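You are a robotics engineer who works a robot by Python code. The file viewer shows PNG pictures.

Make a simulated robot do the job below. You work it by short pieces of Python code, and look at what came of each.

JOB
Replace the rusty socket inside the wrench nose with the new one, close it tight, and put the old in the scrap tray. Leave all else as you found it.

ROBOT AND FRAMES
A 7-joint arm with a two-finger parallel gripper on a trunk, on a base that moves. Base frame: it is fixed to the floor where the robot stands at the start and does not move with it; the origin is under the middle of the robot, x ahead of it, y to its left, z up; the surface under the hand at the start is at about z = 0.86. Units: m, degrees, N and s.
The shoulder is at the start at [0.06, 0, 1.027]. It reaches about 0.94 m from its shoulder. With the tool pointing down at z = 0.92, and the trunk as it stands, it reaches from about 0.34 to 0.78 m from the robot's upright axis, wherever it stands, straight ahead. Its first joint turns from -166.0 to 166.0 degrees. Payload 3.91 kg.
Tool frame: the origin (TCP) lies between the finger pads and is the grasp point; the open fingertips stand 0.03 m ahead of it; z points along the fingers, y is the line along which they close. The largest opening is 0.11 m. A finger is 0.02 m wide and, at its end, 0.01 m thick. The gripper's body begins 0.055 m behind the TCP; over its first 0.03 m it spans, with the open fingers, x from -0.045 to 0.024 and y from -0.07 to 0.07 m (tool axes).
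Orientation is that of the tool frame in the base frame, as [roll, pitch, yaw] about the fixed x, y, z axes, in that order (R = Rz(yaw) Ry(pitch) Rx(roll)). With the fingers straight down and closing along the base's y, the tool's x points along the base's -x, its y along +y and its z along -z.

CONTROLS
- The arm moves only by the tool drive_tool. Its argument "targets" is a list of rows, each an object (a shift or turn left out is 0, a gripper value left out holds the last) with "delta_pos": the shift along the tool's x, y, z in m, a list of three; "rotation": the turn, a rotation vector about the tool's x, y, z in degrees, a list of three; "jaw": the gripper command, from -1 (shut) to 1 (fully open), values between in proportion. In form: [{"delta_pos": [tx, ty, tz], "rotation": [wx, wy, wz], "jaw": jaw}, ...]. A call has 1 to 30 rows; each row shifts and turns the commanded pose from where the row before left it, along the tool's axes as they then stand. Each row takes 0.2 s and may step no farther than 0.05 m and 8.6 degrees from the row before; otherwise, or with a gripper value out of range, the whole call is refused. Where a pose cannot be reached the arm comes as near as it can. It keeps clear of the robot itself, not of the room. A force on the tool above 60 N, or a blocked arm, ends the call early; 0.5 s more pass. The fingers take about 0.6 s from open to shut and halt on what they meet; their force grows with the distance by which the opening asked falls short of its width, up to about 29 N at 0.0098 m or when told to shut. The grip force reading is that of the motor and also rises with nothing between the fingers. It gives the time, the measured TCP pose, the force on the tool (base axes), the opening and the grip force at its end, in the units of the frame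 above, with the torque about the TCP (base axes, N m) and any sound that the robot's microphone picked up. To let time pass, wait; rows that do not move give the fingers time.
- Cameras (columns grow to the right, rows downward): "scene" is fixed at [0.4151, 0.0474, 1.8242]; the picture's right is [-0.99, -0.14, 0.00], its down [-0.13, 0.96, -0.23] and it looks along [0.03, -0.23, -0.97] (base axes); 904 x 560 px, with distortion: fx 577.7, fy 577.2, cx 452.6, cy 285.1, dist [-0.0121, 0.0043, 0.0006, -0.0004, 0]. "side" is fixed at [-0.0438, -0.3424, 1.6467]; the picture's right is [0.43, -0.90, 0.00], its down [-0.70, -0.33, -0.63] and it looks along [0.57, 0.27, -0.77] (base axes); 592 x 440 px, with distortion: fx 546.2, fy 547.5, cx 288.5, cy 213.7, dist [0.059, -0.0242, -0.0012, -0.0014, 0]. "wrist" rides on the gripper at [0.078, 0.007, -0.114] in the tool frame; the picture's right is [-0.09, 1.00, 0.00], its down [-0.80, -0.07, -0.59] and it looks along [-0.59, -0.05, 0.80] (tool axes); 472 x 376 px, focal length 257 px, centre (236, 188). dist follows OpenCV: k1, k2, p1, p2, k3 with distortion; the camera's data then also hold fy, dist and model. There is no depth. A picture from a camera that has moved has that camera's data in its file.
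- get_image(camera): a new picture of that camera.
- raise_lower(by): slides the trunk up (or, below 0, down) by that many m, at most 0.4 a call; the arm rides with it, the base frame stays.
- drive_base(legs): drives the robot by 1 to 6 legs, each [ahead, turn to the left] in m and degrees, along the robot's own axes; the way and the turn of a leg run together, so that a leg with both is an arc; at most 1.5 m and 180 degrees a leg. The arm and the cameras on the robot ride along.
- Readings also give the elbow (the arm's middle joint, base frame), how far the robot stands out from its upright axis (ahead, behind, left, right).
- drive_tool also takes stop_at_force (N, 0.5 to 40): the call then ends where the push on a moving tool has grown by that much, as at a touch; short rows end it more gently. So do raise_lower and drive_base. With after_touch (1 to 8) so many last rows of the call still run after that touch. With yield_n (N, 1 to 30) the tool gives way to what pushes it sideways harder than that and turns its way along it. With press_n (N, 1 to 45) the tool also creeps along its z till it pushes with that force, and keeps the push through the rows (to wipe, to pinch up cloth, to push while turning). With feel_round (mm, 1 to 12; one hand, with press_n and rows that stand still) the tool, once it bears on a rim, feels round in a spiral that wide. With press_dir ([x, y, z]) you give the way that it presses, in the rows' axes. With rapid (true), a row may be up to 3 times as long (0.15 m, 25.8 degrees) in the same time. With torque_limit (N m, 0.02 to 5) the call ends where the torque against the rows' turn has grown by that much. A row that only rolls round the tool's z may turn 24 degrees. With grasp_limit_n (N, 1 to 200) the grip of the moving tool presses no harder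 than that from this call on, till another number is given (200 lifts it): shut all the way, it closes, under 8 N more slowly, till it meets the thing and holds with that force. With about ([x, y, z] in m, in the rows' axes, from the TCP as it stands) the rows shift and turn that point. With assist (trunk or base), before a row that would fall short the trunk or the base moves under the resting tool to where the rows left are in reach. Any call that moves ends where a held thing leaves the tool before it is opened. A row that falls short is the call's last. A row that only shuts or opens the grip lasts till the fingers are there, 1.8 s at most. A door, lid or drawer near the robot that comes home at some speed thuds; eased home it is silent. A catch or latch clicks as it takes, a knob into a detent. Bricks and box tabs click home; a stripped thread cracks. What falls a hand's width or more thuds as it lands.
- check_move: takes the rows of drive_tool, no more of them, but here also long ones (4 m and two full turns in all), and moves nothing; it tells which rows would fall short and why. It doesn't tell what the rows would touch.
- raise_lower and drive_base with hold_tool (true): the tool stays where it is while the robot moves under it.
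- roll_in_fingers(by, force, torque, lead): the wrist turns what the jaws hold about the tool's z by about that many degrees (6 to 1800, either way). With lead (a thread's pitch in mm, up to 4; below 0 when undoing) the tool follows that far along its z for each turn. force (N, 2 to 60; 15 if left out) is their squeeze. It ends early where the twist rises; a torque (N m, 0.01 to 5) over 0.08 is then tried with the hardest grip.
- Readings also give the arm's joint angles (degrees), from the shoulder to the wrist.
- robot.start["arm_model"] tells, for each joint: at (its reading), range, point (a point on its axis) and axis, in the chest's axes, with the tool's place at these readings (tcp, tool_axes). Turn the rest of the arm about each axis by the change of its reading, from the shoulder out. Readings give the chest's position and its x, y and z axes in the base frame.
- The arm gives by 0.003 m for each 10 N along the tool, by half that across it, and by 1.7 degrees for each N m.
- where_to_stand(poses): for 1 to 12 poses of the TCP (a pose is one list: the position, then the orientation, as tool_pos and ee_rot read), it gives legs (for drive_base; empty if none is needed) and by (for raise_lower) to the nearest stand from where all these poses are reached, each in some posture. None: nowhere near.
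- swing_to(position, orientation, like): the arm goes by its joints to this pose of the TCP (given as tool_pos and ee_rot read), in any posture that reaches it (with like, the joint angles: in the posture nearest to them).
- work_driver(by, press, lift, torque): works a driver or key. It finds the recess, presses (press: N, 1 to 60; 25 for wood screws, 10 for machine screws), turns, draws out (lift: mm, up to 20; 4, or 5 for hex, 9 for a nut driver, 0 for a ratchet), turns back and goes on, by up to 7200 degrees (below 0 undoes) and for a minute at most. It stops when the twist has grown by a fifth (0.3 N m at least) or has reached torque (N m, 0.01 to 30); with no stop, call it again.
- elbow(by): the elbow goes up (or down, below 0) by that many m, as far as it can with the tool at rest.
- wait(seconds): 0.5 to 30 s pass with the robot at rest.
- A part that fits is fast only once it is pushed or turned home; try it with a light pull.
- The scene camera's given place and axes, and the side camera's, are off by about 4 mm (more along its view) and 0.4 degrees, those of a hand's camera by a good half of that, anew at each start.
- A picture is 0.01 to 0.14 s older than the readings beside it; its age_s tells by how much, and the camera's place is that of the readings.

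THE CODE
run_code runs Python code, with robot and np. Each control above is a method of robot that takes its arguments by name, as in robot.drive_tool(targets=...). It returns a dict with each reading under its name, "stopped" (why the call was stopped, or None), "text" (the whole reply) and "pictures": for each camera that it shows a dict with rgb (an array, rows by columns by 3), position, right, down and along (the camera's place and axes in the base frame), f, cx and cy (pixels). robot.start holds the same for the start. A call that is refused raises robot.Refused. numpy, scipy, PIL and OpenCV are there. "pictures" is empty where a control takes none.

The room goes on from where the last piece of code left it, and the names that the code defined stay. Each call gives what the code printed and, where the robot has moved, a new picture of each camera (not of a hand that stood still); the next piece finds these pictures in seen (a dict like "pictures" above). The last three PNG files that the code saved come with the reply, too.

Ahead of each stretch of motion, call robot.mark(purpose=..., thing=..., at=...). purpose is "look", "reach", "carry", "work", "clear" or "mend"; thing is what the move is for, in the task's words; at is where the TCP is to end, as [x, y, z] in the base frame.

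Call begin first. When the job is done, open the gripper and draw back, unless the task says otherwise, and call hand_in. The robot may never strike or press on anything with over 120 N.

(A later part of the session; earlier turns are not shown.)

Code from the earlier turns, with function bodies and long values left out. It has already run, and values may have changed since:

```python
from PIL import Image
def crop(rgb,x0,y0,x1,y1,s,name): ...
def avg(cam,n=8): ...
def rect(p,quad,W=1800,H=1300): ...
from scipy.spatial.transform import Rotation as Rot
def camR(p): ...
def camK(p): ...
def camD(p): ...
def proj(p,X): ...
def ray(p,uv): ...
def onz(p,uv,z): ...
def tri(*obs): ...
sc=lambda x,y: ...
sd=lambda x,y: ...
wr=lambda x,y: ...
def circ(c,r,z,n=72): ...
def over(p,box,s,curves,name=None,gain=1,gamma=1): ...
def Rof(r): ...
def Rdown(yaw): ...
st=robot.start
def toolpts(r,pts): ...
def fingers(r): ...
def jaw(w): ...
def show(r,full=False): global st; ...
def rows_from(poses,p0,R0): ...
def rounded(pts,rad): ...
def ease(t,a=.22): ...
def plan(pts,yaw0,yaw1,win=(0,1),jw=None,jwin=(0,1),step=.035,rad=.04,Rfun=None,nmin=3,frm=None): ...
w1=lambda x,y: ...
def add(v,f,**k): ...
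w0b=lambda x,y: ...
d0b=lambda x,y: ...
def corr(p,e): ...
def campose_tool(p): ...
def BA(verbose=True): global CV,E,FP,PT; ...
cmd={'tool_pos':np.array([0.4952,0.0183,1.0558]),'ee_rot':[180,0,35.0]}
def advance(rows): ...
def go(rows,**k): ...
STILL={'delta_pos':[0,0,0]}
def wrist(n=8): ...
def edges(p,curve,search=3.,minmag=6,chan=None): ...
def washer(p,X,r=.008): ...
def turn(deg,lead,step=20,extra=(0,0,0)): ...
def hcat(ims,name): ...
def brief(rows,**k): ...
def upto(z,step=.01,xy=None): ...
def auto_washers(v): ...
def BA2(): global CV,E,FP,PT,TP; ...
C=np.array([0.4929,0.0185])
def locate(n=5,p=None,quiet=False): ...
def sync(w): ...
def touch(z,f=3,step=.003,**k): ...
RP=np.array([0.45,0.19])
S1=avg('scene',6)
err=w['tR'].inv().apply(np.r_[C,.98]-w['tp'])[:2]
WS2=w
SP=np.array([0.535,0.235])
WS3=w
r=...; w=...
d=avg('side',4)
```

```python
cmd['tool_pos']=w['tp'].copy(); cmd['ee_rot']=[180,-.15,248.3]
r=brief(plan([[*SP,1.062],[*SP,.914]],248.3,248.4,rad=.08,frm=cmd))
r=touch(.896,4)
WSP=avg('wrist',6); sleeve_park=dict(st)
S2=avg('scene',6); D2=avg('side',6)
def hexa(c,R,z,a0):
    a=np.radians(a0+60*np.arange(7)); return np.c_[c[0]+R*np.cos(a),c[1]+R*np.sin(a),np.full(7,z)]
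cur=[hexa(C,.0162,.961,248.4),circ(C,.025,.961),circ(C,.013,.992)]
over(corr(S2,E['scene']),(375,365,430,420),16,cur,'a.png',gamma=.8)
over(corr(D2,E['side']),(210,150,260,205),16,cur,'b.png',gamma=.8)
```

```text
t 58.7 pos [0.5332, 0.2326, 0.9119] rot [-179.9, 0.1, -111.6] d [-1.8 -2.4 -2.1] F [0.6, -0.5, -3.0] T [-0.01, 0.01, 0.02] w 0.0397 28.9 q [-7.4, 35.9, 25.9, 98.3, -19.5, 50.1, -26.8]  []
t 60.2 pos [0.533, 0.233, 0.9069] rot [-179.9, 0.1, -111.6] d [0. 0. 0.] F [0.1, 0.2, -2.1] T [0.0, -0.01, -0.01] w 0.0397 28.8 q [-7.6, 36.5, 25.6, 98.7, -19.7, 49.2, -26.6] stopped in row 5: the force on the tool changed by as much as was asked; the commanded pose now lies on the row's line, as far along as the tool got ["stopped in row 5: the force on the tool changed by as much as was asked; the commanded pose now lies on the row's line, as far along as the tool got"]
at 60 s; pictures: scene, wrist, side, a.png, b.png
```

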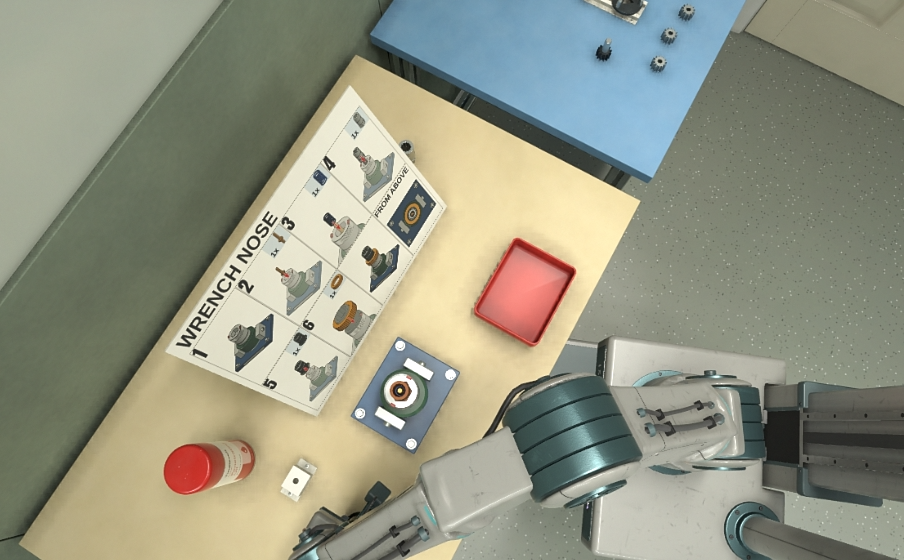

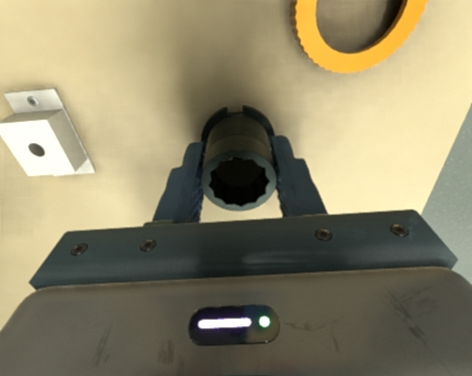

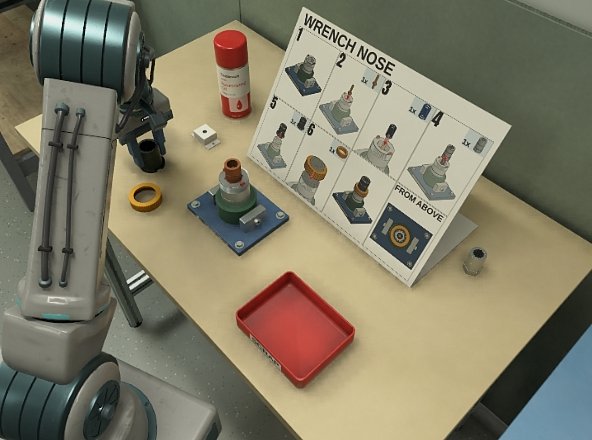

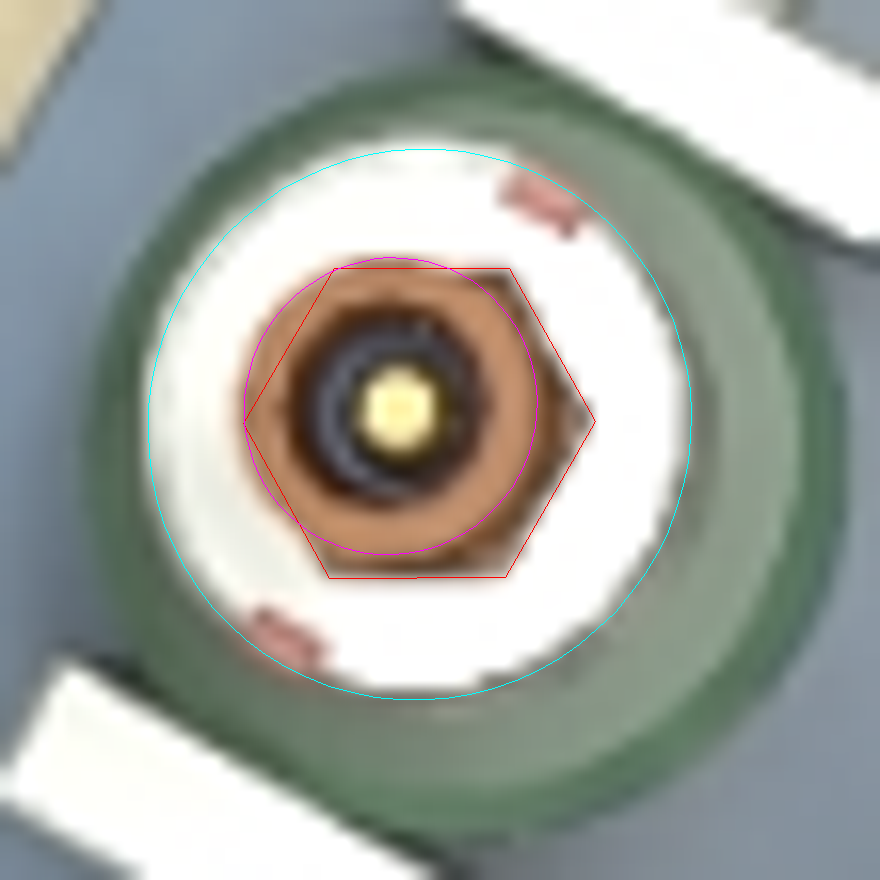

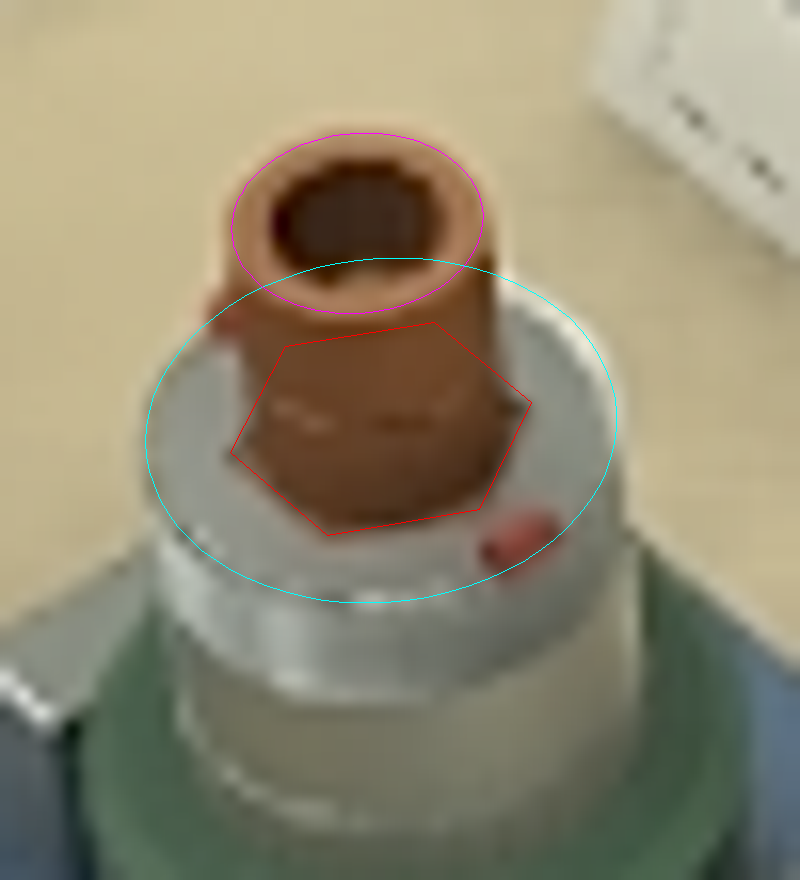

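```python
robot.mark(purpose='clear',thing='outer sleeve of the wrench nose',at=[*SP,0.96])
r=brief([{'jaw':jaw(.06)}]); WSP2=avg('wrist',6)
def syncread(rot=True):
    p=robot.get_image(camera='wrist')['pictures']['wrist']; tp,tR=campose_tool(p)
    cmd['tool_pos']=(tp+np.array(st['tool_pos'])+[0,.001,0])/2
    if rot: cmd['ee_rot']=list(tR.as_euler('xyz',degrees=True))
    print('sync',cmd)
syncread(False); SP=cmd['tool_pos'][:2].copy(); SPZ=cmd['tool_pos'][2]
robot.mark(purpose='reach',thing='rusty socket',at=[*C,0.999])
r=brief(plan([[*SP,1.06],[*C,1.06],[*C,1.03]],248.4,248.4,rad=.06,frm=cmd,step=.04,jw=(.06,.05),jwin=(.3,1)))
w=locate(); WO0=w; cmd['tool_pos']=w['tp'].copy()
r=brief(plan([[*C,1.02],[*C,.999]],248.4,248.4,rad=.01,frm=cmd,step=.012))
w=locate(); WO1=w
over(w,(170,80,310,230),7,cur,'a.png',gamma=.6)
```

```text
t 60.8 pos [0.5331, 0.2332, 0.9069] rot [-180.0, 0.1, -111.6] d [-1.9 -1.8  0. ] F [-0.22, -0.16, -0.93] T [0.02, 0.01, -0.02] w 0.0599 0.0 q [-7.6, 36.5, 25.5, 98.6, -19.8, 49.2, -26.6]  []
sync {'tool_pos': array([0.5338, 0.2339, 0.9061]), 'ee_rot': [np.float64(179.99999999999997), np.float64(0.0), np.float64(-111.59999999999995)]}
t 63.8 pos [0.4913, 0.0186, 1.0284] rot [-180.0, 0.0, -111.5] d [-1.6  0.1 -1.6] F [-0.7, 0.0, -0.2] T [-0.02, -0.02, 0.02] w 0.0501 0.1 q [18.4, 13.1, 23.9, 110.4, -6.3, 57.8, -60.2]  []
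seen TCP [0.492  0.019  1.0288] [-180.     -0.   -111.66] minus cmd mm [-0.89  0.5  -1.18] ['B1', 'B2', 'B4'] res 0.9
t 65.0 pos [0.4938, 0.016, 0.9995] rot [-180.0, -0.1, -111.5] d [ 0.9 -2.5  0.5] F [0.3, -0.3, 0.4] T [-0.01, 0.01, -0.02] w 0.0501 0.0 q [17.9, 15.5, 23.3, 112.6, -7.7, 53.4, -59.2]  []
seen TCP [0.4936 0.0173 0.9989] [ 179.96   -0.02 -111.64] minus cmd mm [ 0.72 -1.15 -0.05] ['B1', 'B2', 'B4'] res 0.9
at 65 s; pictures: scene, wrist, side, a.png
```

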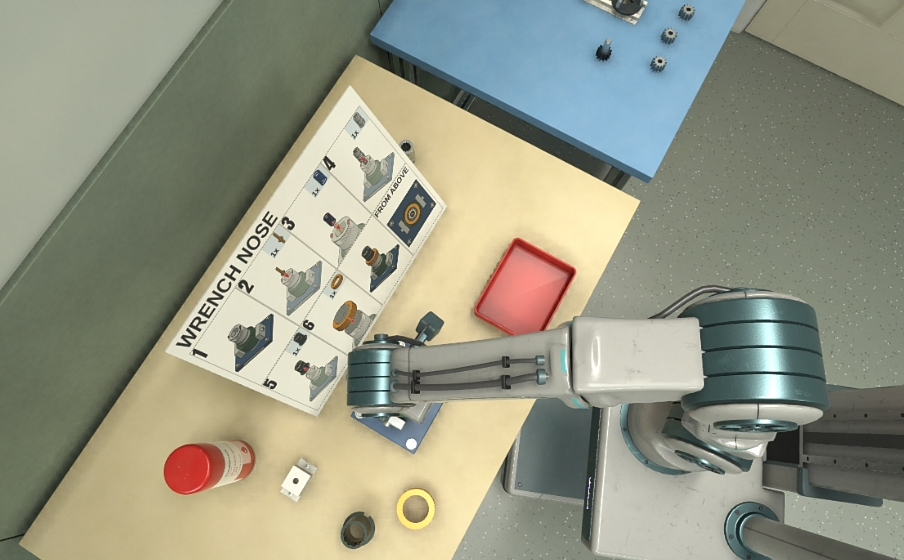

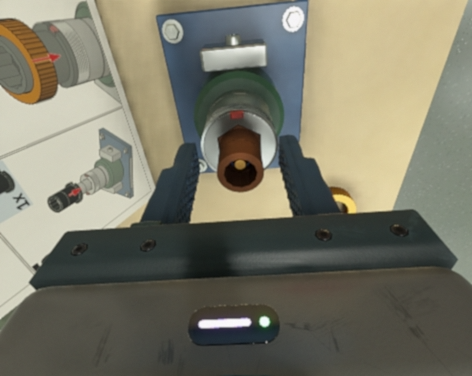

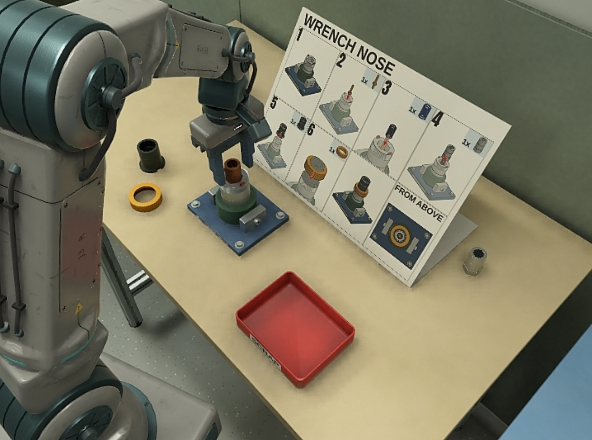

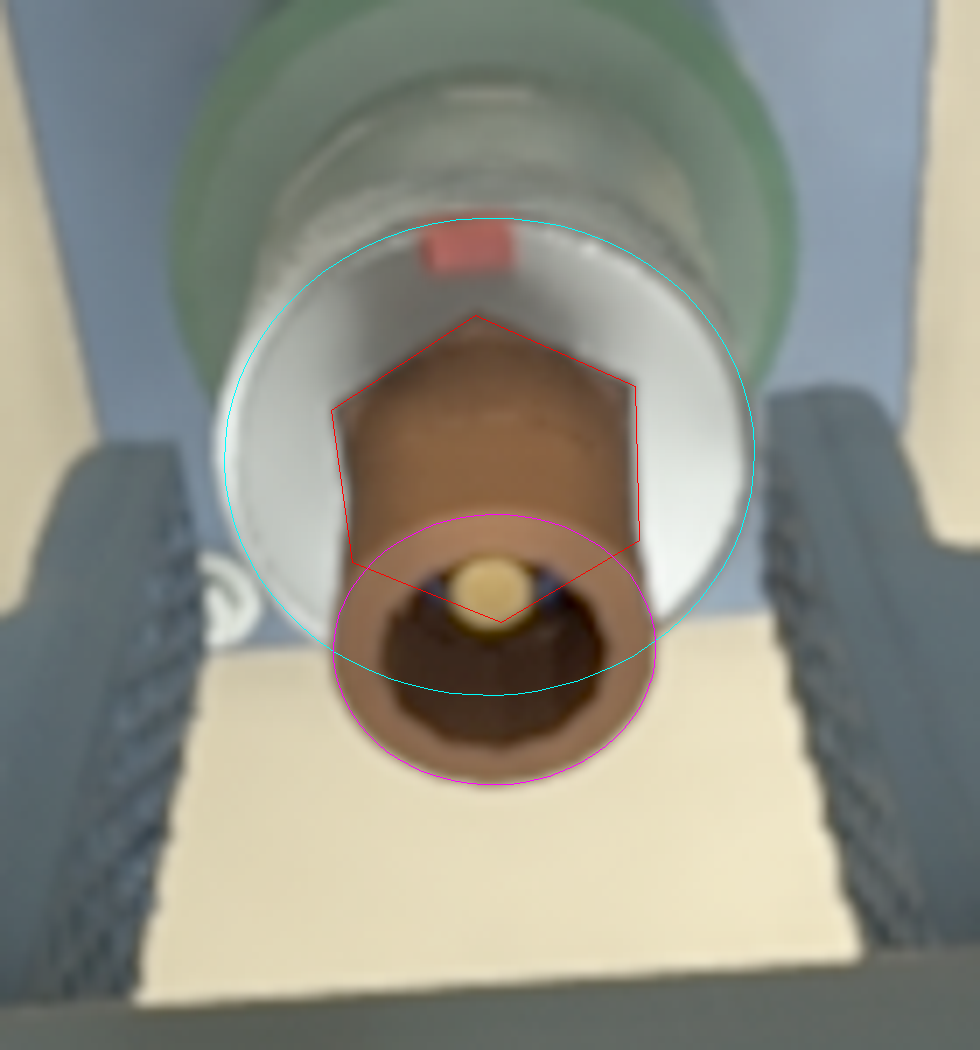

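```python
d=w['tR'].inv().apply(np.r_[C-w['tp'][:2],0])*.85
r=brief([{'delta_pos':[float(d[0]),float(d[1]),0],'jaw':jaw(.036)},{'jaw':-1}]+[STILL]*2); w=locate(); WO2=w; cmd['tool_pos']=w['tp'].copy()
robot.mark(purpose='carry',thing='rusty socket',at=[0.325,-0.175,0.917])
r=brief(upto(1.02,.004),stop_at_force=10)
w=locate(); WO3=w
if not r['stopped']:
    cmd['tool_pos']=w['tp'].copy()
    r=brief(upto(1.052,.005,xy=(WO2['tp'][:2]+w['tp'][:2])/2),stop_at_force=6); w=locate(8); WO4=w
ims=[over(x,(185,80,295,220),6,[],gamma=.6) for x in (WO2,WO3,w)]
def hcat(ims,name):
    H=max(i.height for i in ims); Image.fromarray(np.hstack([np.pad(np.array(i),((0,H-i.height),(0,0),(0,0))) for i in ims])).save(name)
hcat(ims,'h.png')
d=avg('side',4); over(d,(195,120,275,235),10,[],'b.png',gamma=.7)
```

```text
t 66.0 pos [0.4929, 0.0179, 0.9988] rot [-180.0, -0.1, -111.5] d [ 0.6 -1.6 -0.2] F [-0.24, -0.58, 0.6] T [0.0, 0.02, -0.01] w 0.0267 28.9 q [17.7, 15.5, 23.4, 112.6, -7.7, 53.3, -59.0]  []
seen TCP [0.4937 0.0187 0.9985] [ 179.79   -0.1  -111.63] minus cmd mm [ 1.39 -0.82 -0.49] ['B1', 'B2', 'B3'] res 1.3
t 67.6 pos [0.4932, 0.0169, 1.0219] rot [-180.0, -0.1, -111.6] d [-0.5 -1.8  1.9] F [0.6, 0.5, -1.6] T [0.01, 0.0, 0.0] w 0.0267 29.0 q [18.1, 13.8, 23.6, 110.8, -6.6, 56.8, -59.9]  []
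seen TCP [0.4934 0.0188 1.0215] [ 179.96   -0.12 -111.72] minus cmd mm [-0.27  0.15  1.46] ['B1', 'B2', 'B3'] res 1.3
t 69.5 pos [0.4921, 0.0177, 1.0527] rot [-180.0, -0.1, -111.5] d [-1.4 -1.   0.7] F [-0.3, -0.3, -1.1] T [-0.02, -0.01, -0.03] w 0.0267 29.0 q [18.5, 11.6, 23.8, 108.0, -5.4, 61.5, -61.0]  []
seen TCP [0.4927 0.0192 1.0527] [-180.     -0.18 -111.63] minus cmd mm [-0.82  0.48  0.66] ['B1', 'B2', 'B3'] res 1.3
at 69 s; pictures: scene, wrist, side, h.png, b.png
```

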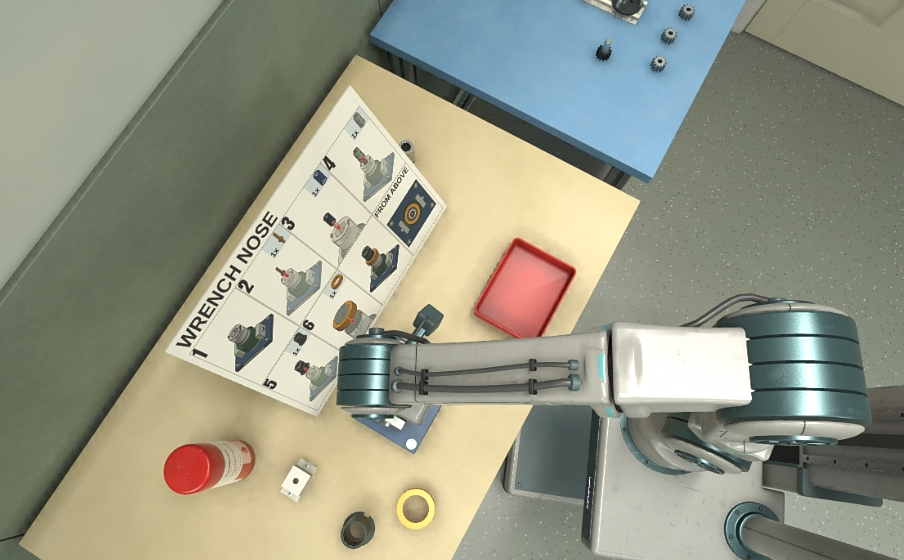

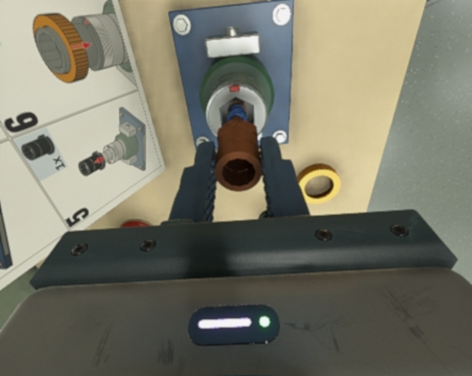

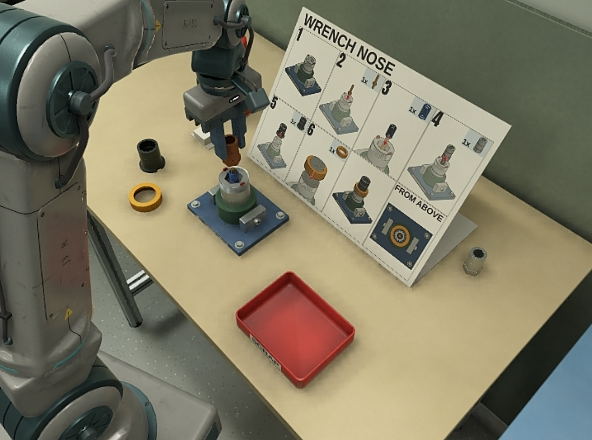

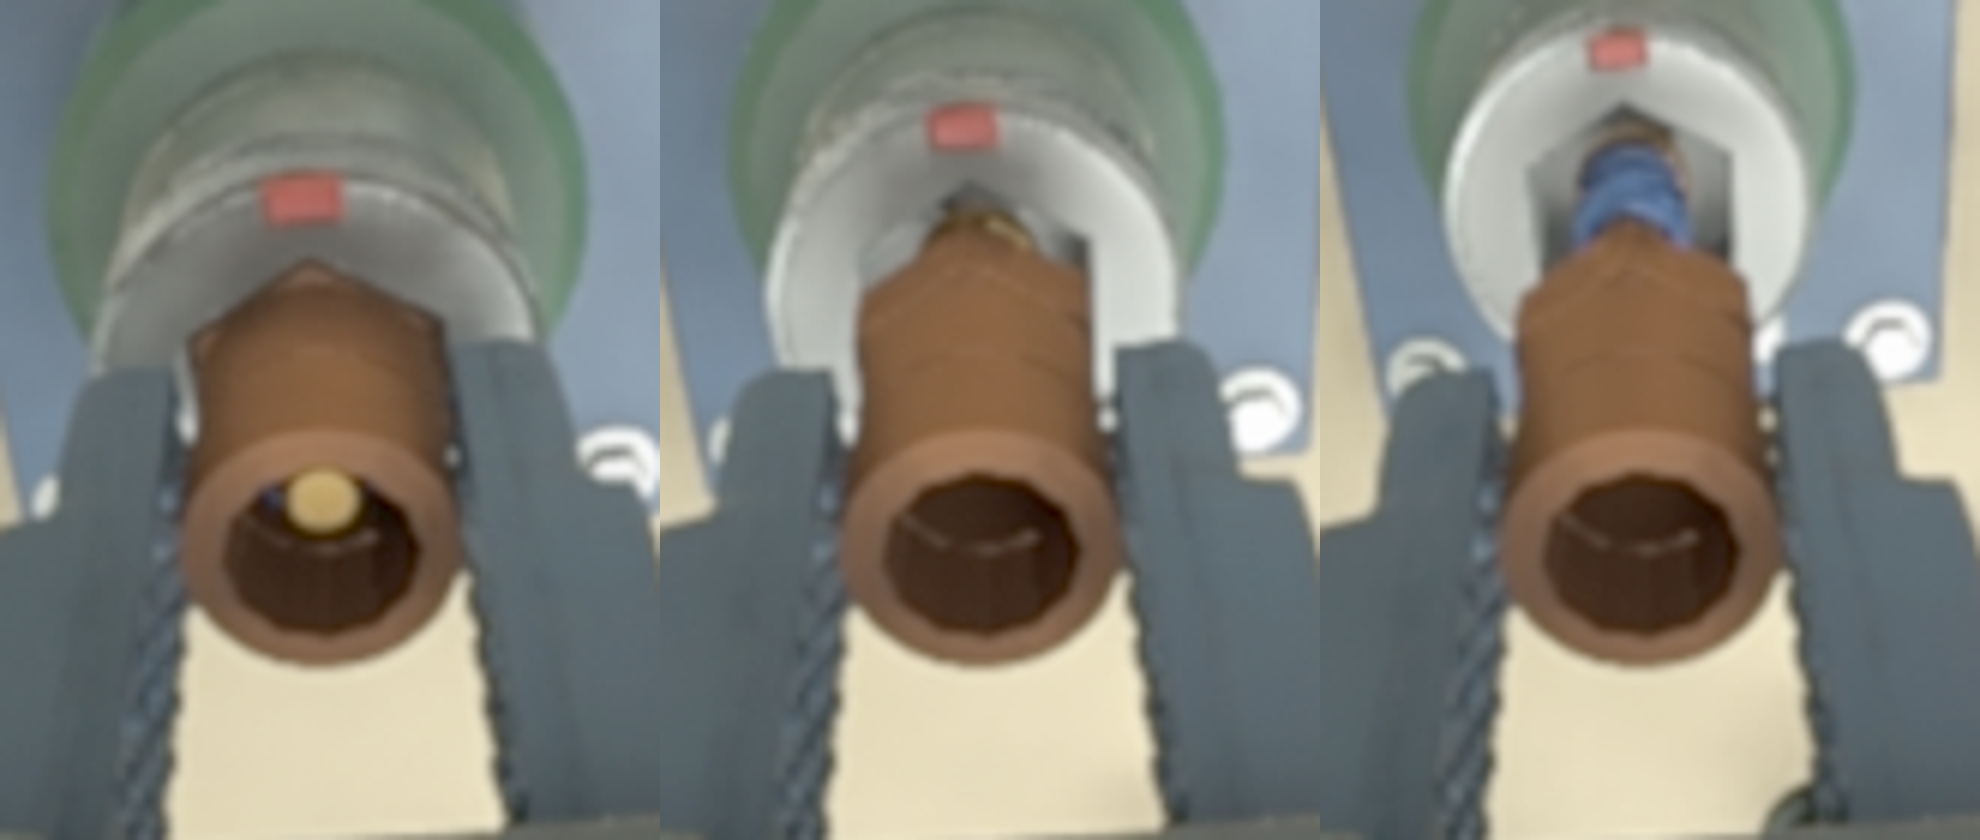

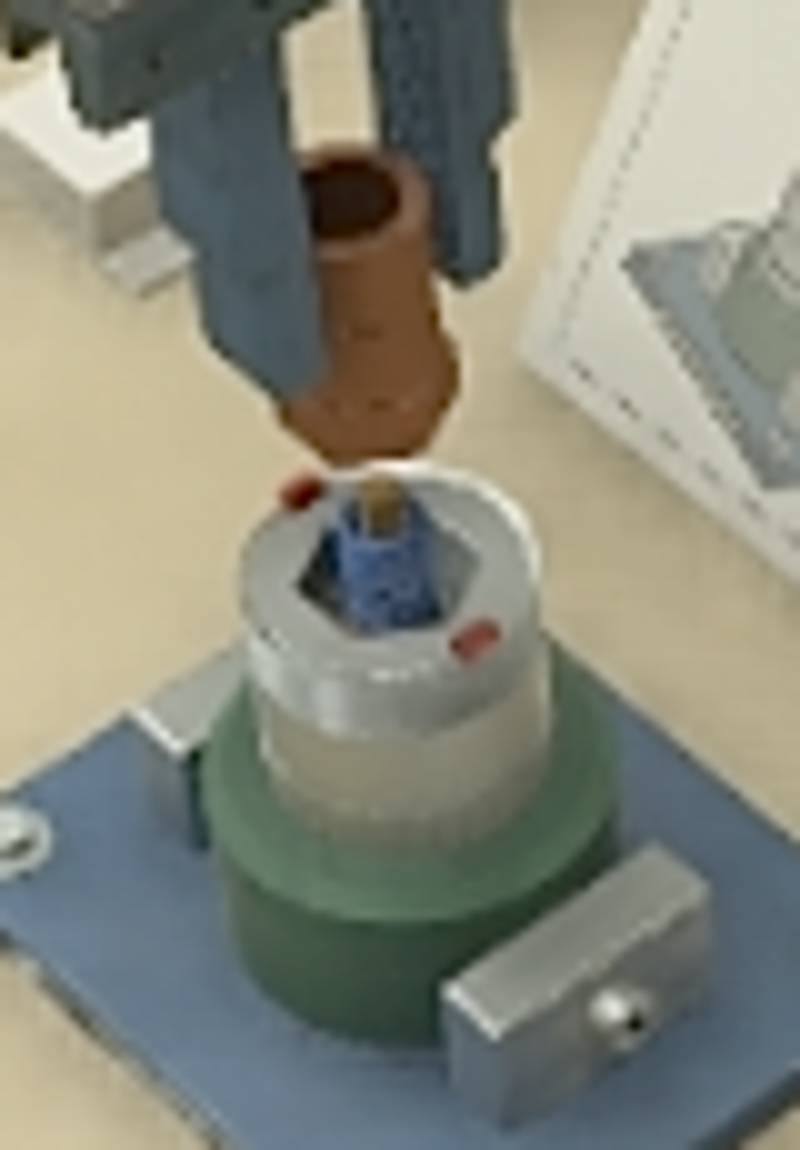

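```python
S=CV['S'];D=CV['D']
NS,e=tri((S,(385+378/18,125+392/18)),(D,(440+462/12,205+581/12))); print('new top',NS,e)
BD=[]
for a,b in zip([[166,351],[350,85.5],[446.5,206],[317,415]],[[303,6],[511.5,125.5],[410.5,287.5],[247,155]]):
    X,e=tri((S,a),(D,b)); BD.append(X); print('board',X,e)
u=(BD[0]-BD[1]);u[2]=0;u/=np.linalg.norm(u); print('u',u,np.degrees(np.arctan2(u[1],u[0])),'gap',(NS-BD[1])@u,(NS-BD[2])@u)
nrm=np.array([u[1],-u[0],0]); print('along normal',(NS-BD[2])@nrm,(BD[1]-BD[2])@nrm)
nb=lambda x,y:(440+x/12,205+y/12)
for uv,z in [((268,735),.861),((312,828),.861),((425,855),.861),((290,705),.869),((335,775),.869),((440,808),.869),((520,742),.869)]:
    X=onz(D,nb(*uv),z+NS[2]-.9045)-NS; print(np.round(np.hypot(*X[:2])*1e3,1),np.round(np.degrees(np.arctan2(X[1],X[0]))%360,1))
TR=np.mean([tri((S,a),(D,b))[0] for a,b in [((516,237),(356,331)),((577,269),(300,380)),((534,346),(235,311)),((473,312),(291,269))]],0); print('tray',TR)
zb=NS[2]-.044
over(D,(455,235,500,285),18,[circ(NS,.013,NS[2]),hexa(NS,.0155,zb,45),hexa(NS,.0155,zb+.01,45)],'a.png',gamma=.8)
tp=WO4['tp']; zt=.992+tp[2]-WO2['tp'][2]; c=C+tp[:2]-WO2['tp'][:2]
cv=[circ(c,.013,zt),hexa(c,.0155,zt-.044,248.4),hexa(c,.0155,zt-.034,248.4)]
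over(WO4,(205,100,275,200),10,cv,'b.png',gamma=.7); over(corr(d,E['side']),(210,125,255,175),18,cv,'c.png',gamma=.7)
```

```text
new top [ 0.5577 -0.3977  0.9045] [array([-0.08, -0.21]), array([-0.23,  0.08])]
board [0.7669 0.0172 1.1284] [array([-0.11, -0.21]), array([-0.16,  0.06])]
board [ 0.614  -0.3708  1.1241] [array([-0.26, -0.75]), array([-0.74,  0.33])]
board [ 0.4752 -0.3157  0.8628] [array([-0.16, -0.34]), array([-0.39,  0.12])]
board [0.6296 0.0721 0.868 ] [array([0.16, 0.29]), array([ 0.25, -0.06])]
u [0.3667 0.9304 0.    ] 68.49034525853362 gap -0.04564528952395531 -0.0460499971054816
along normal 0.10685366976514216 0.14933467214240304
15.1 99.6
16.3 160.3
16.2 216.8
13.9 99.5
12.4 155.0
13.9 221.1
17.4 287.5
tray [ 0.3232 -0.1757  0.894 ]
at 69 s; pictures: a.png, b.png, c.png
```

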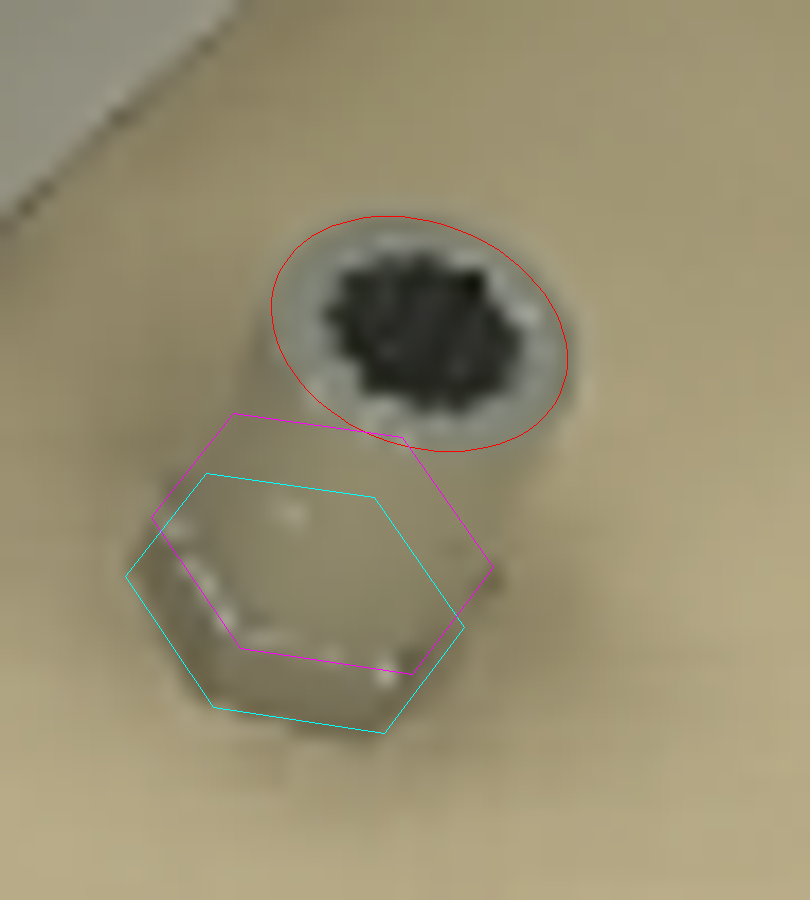

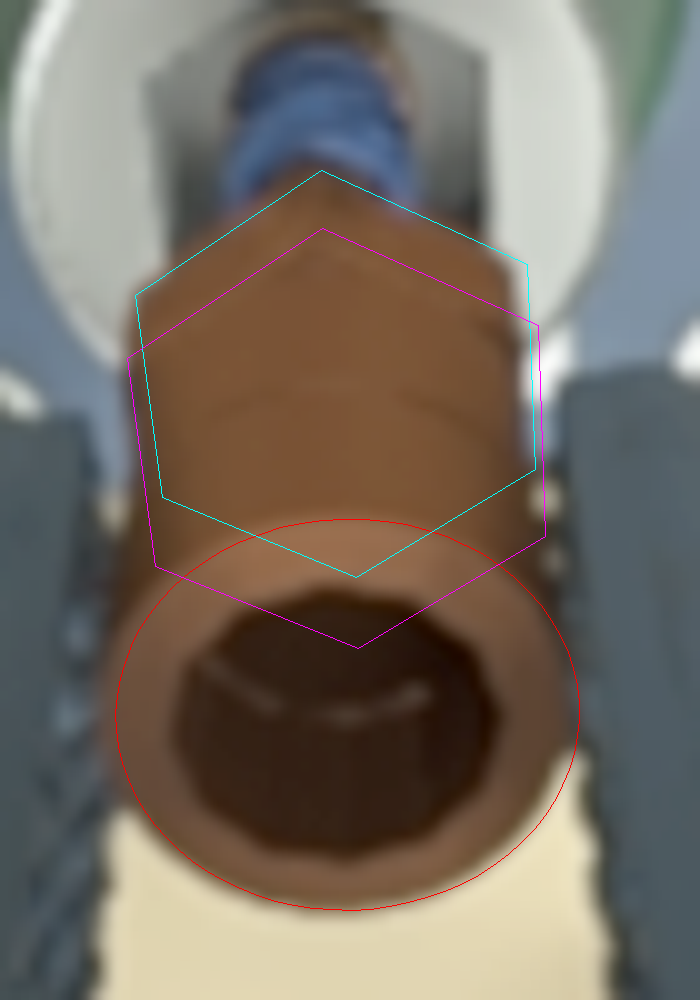

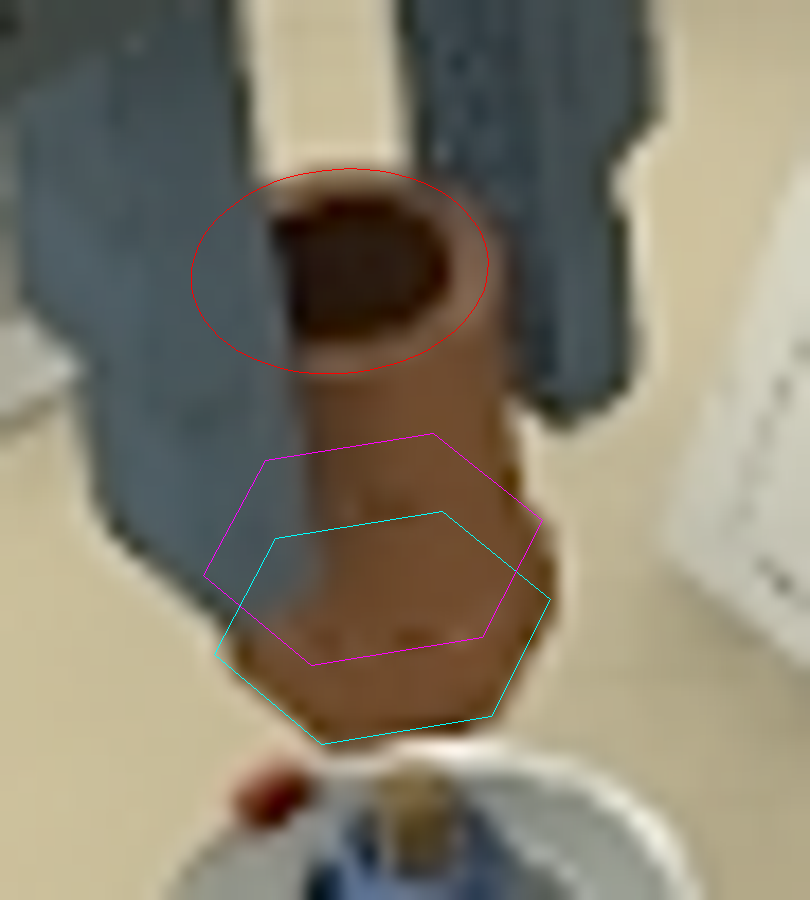

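```python
cmd['tool_pos']=WO4['tp'].copy()
TP_=np.array([0.335,-0.183])
rows=plan([[*TP_,1.06],[*TP_,.924]],248.4,248.4,rad=.09,frm=cmd,step=.04)
print(robot.check_move(targets=rows)['text'])
if 'every row' in robot.check_move(targets=rows)['text']:
    robot.mark(purpose='carry',thing='rusty socket',at=[*TP_,0.914])
    r=brief(rows); r=touch(.905,3)
S3=avg('scene',6); D3=avg('side',6)
cur=[hexa(C,.016,.96,248.4),circ(C,.025,.96),circ(C,.007,.974),circ(C,.0035,.982)]
over(corr(S3,E['scene']),(375,365,430,420),16,cur,'a.png',gamma=.8)
over(corr(D3,E['side']),(210,150,260,205),16,cur,'b.png',gamma=.8)
```

```text
every row is in reach
t 72.2 pos [0.3368, -0.1843, 0.925] rot [180.0, 0.2, -111.5] d [ 1.8 -1.3  1. ] F [0.6, 0.5, -1.3] T [-0.01, 0.02, -0.04] w 0.0267 29.2 q [37.9, 9.7, 4.5, 135.3, -1.0, 35.0, -101.1]  []
t 73.6 pos [0.3366, -0.1848, 0.918] rot [180.0, 0.1, -111.5] d [0. 0. 0.] F [0.5, -0.5, 1.5] T [-0.04, 0.0, -0.02] w 0.0267 29.4 q [37.9, 10.7, 4.4, 135.8, -1.3, 33.5, -101.0] stopped in row 5: the force on the tool changed by as much as was asked; the commanded pose now lies on the row's line, as far along as the tool got ["stopped in row 5: the force on the tool changed by as much as was asked; the commanded pose now lies on the row's line, as far along as the tool got"]
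at 74 s; pictures: scene, wrist, side, a.png, b.png
```

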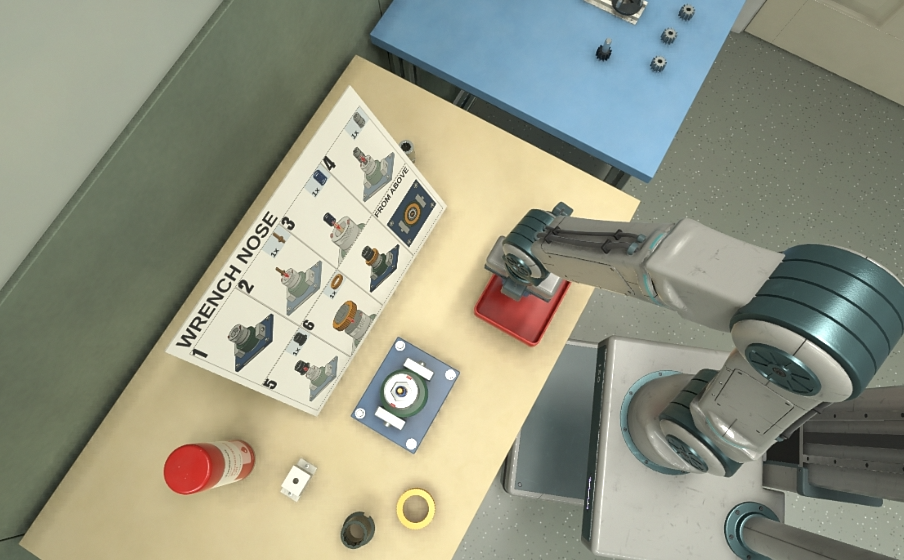

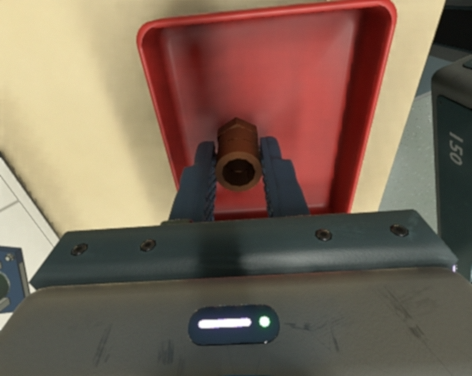

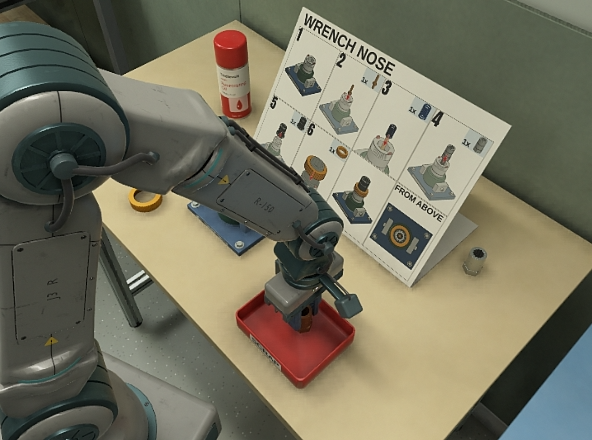

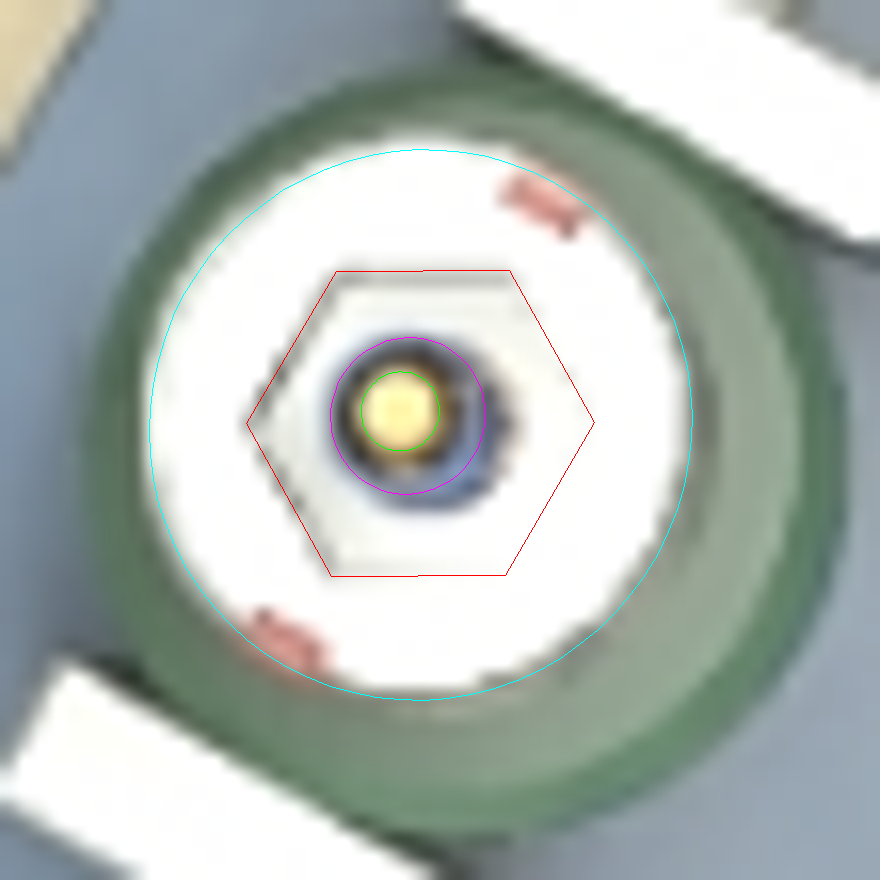

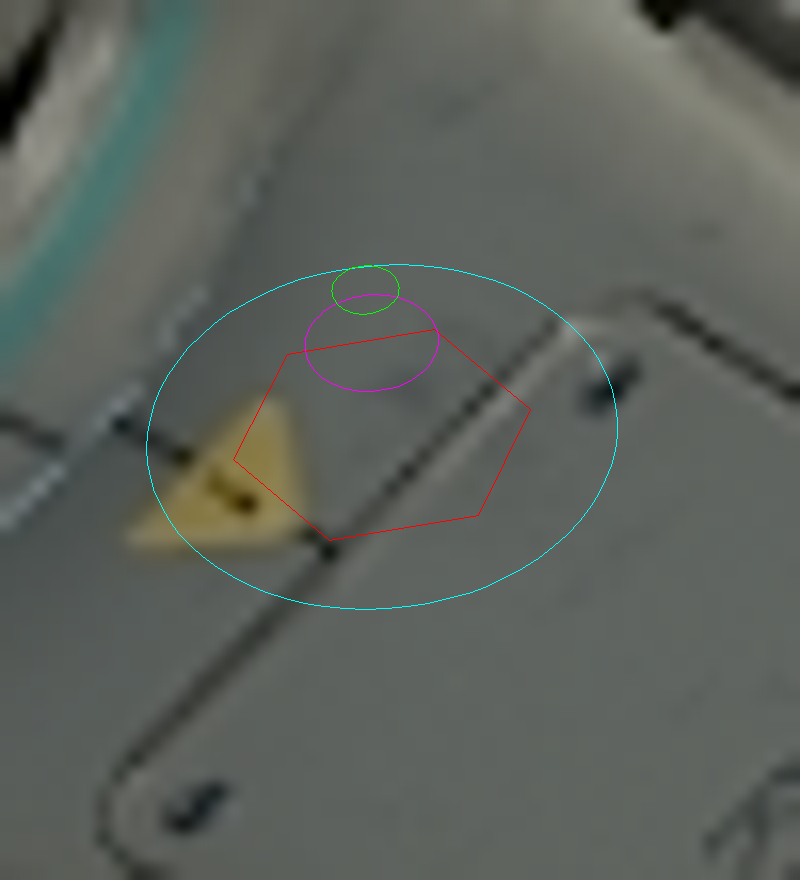

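```python
def Rt(yaw,tilt): return Rdown(yaw)*Rot.from_rotvec([0,-tilt,0],degrees=True)
HP=[[x,y,z] for x in(-.028,0,.028) for y in np.linspace(-.07,.07,8) for z in np.linspace(-.11,-.055,5)]
HP+=[[-.048,y,z] for y in(-.02,0,.02) for z in np.linspace(-.12,-.055,6)]
HP+=[[.056*np.cos(a),.056*np.sin(a),z] for a in np.linspace(0,6.28,24) for z in np.linspace(-.26,-.11,12)]
HP+=[[x,y,z] for x in(-.012,.012) for y in(-.045,.045) for z in np.linspace(-.055,.03,6)]
HP=np.array(HP)
def board_gap(p,R):
    X=p+R.apply(HP)-BD[2]; a=BD[3]-BD[2]; b=BD[1]-BD[2]
    s=np.clip(X@a/(a@a),0,1); t=np.clip(X@b/(b@b),0,1)
    return np.linalg.norm(X-s[:,None]*a-t[:,None]*b,axis=1).min()
def path_gap(rows):
    p=np.array(cmd['tool_pos']);R=Rof(cmd);g=[]
    for r in rows:
        p=p+R.apply(r.get('delta_pos',[0,0,0])); R=R*Rot.from_rotvec(r.get('rotation',[0,0,0]),degrees=True); g.append(board_gap(p,R))
    return np.round(g,3)
robot.mark(purpose='clear',thing='rusty socket',at=[*TP_,0.97])
r=brief([{'jaw':jaw(.05)}]); syncread(False)
RG=Rt(248.4,15); zt=RG.apply([0,0,1]); G=NS-[0,0,.0105]-.018*zt; print(G,board_gap(G,RG))
rows=plan([[*cmd['tool_pos'][:2],1.01],G-.10*zt-.015*u,G-.042*zt],0,0,rad=.06,frm=cmd,step=.04,Rfun=lambda w:Rt(248.4,15*w),win=(.15,.8))
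g=path_gap(rows); print(g); t=robot.check_move(targets=rows+[{'delta_pos':[0,0,.042]}])['text']; print(t)
if g.min()>.018 and 'every row' in t:
    robot.mark(purpose='reach',thing='new socket',at=[float(x) for x in G])
    r=brief(rows); syncread(False)
    p,w=wrist(8); WN0=w
    zb=NS[2]-.044
    over(w,(185,75,295,185),9,[circ(NS,.013,NS[2]),hexa(NS,.0155,zb,44),hexa(NS,.0155,zb+.012,44)],'a.png',gamma=.8)
```

```text
t 74.2 pos [0.3365, -0.1847, 0.9179] rot [180.0, 0.1, -111.5] d [ 1.5 -1.7 -0.1] F [0.22, -0.24, 0.23] T [0.05, 0.03, 0.02] w 0.0495 0.1 q [37.9, 10.7, 4.4, 135.8, -1.3, 33.5, -101.0]  []
sync {'tool_pos': array([ 0.337 , -0.1832,  0.9172]), 'ee_rot': [np.float64(180.0), np.float64(0.0), np.float64(-111.59999999999998)]}
[ 0.556  -0.402   0.9114] 0.025083408997909673
[0.136 0.14  0.152 0.154 0.131 0.103 0.074 0.047 0.023 0.032 0.046 0.049 0.04  0.032 0.029]
every row is in reach
t 77.7 pos [0.5526, -0.4127, 0.9515] rot [-179.8, 15.1, -111.5] d [ 0.6 -0.6 -0.5] F [0.2, 0.3, -0.6] T [-0.01, -0.01, 0.01] w 0.0495 0.0 q [46.2, 50.9, 3.8, 59.7, 11.5, 75.3, -115.6]  []
sync {'tool_pos': array([ 0.5529, -0.4118,  0.9508]), 'ee_rot': [np.float64(180.0), np.float64(15.000000000000021), np.float64(-111.60000000000004)]}
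at 78 s; pictures: scene, wrist, side, a.png
```

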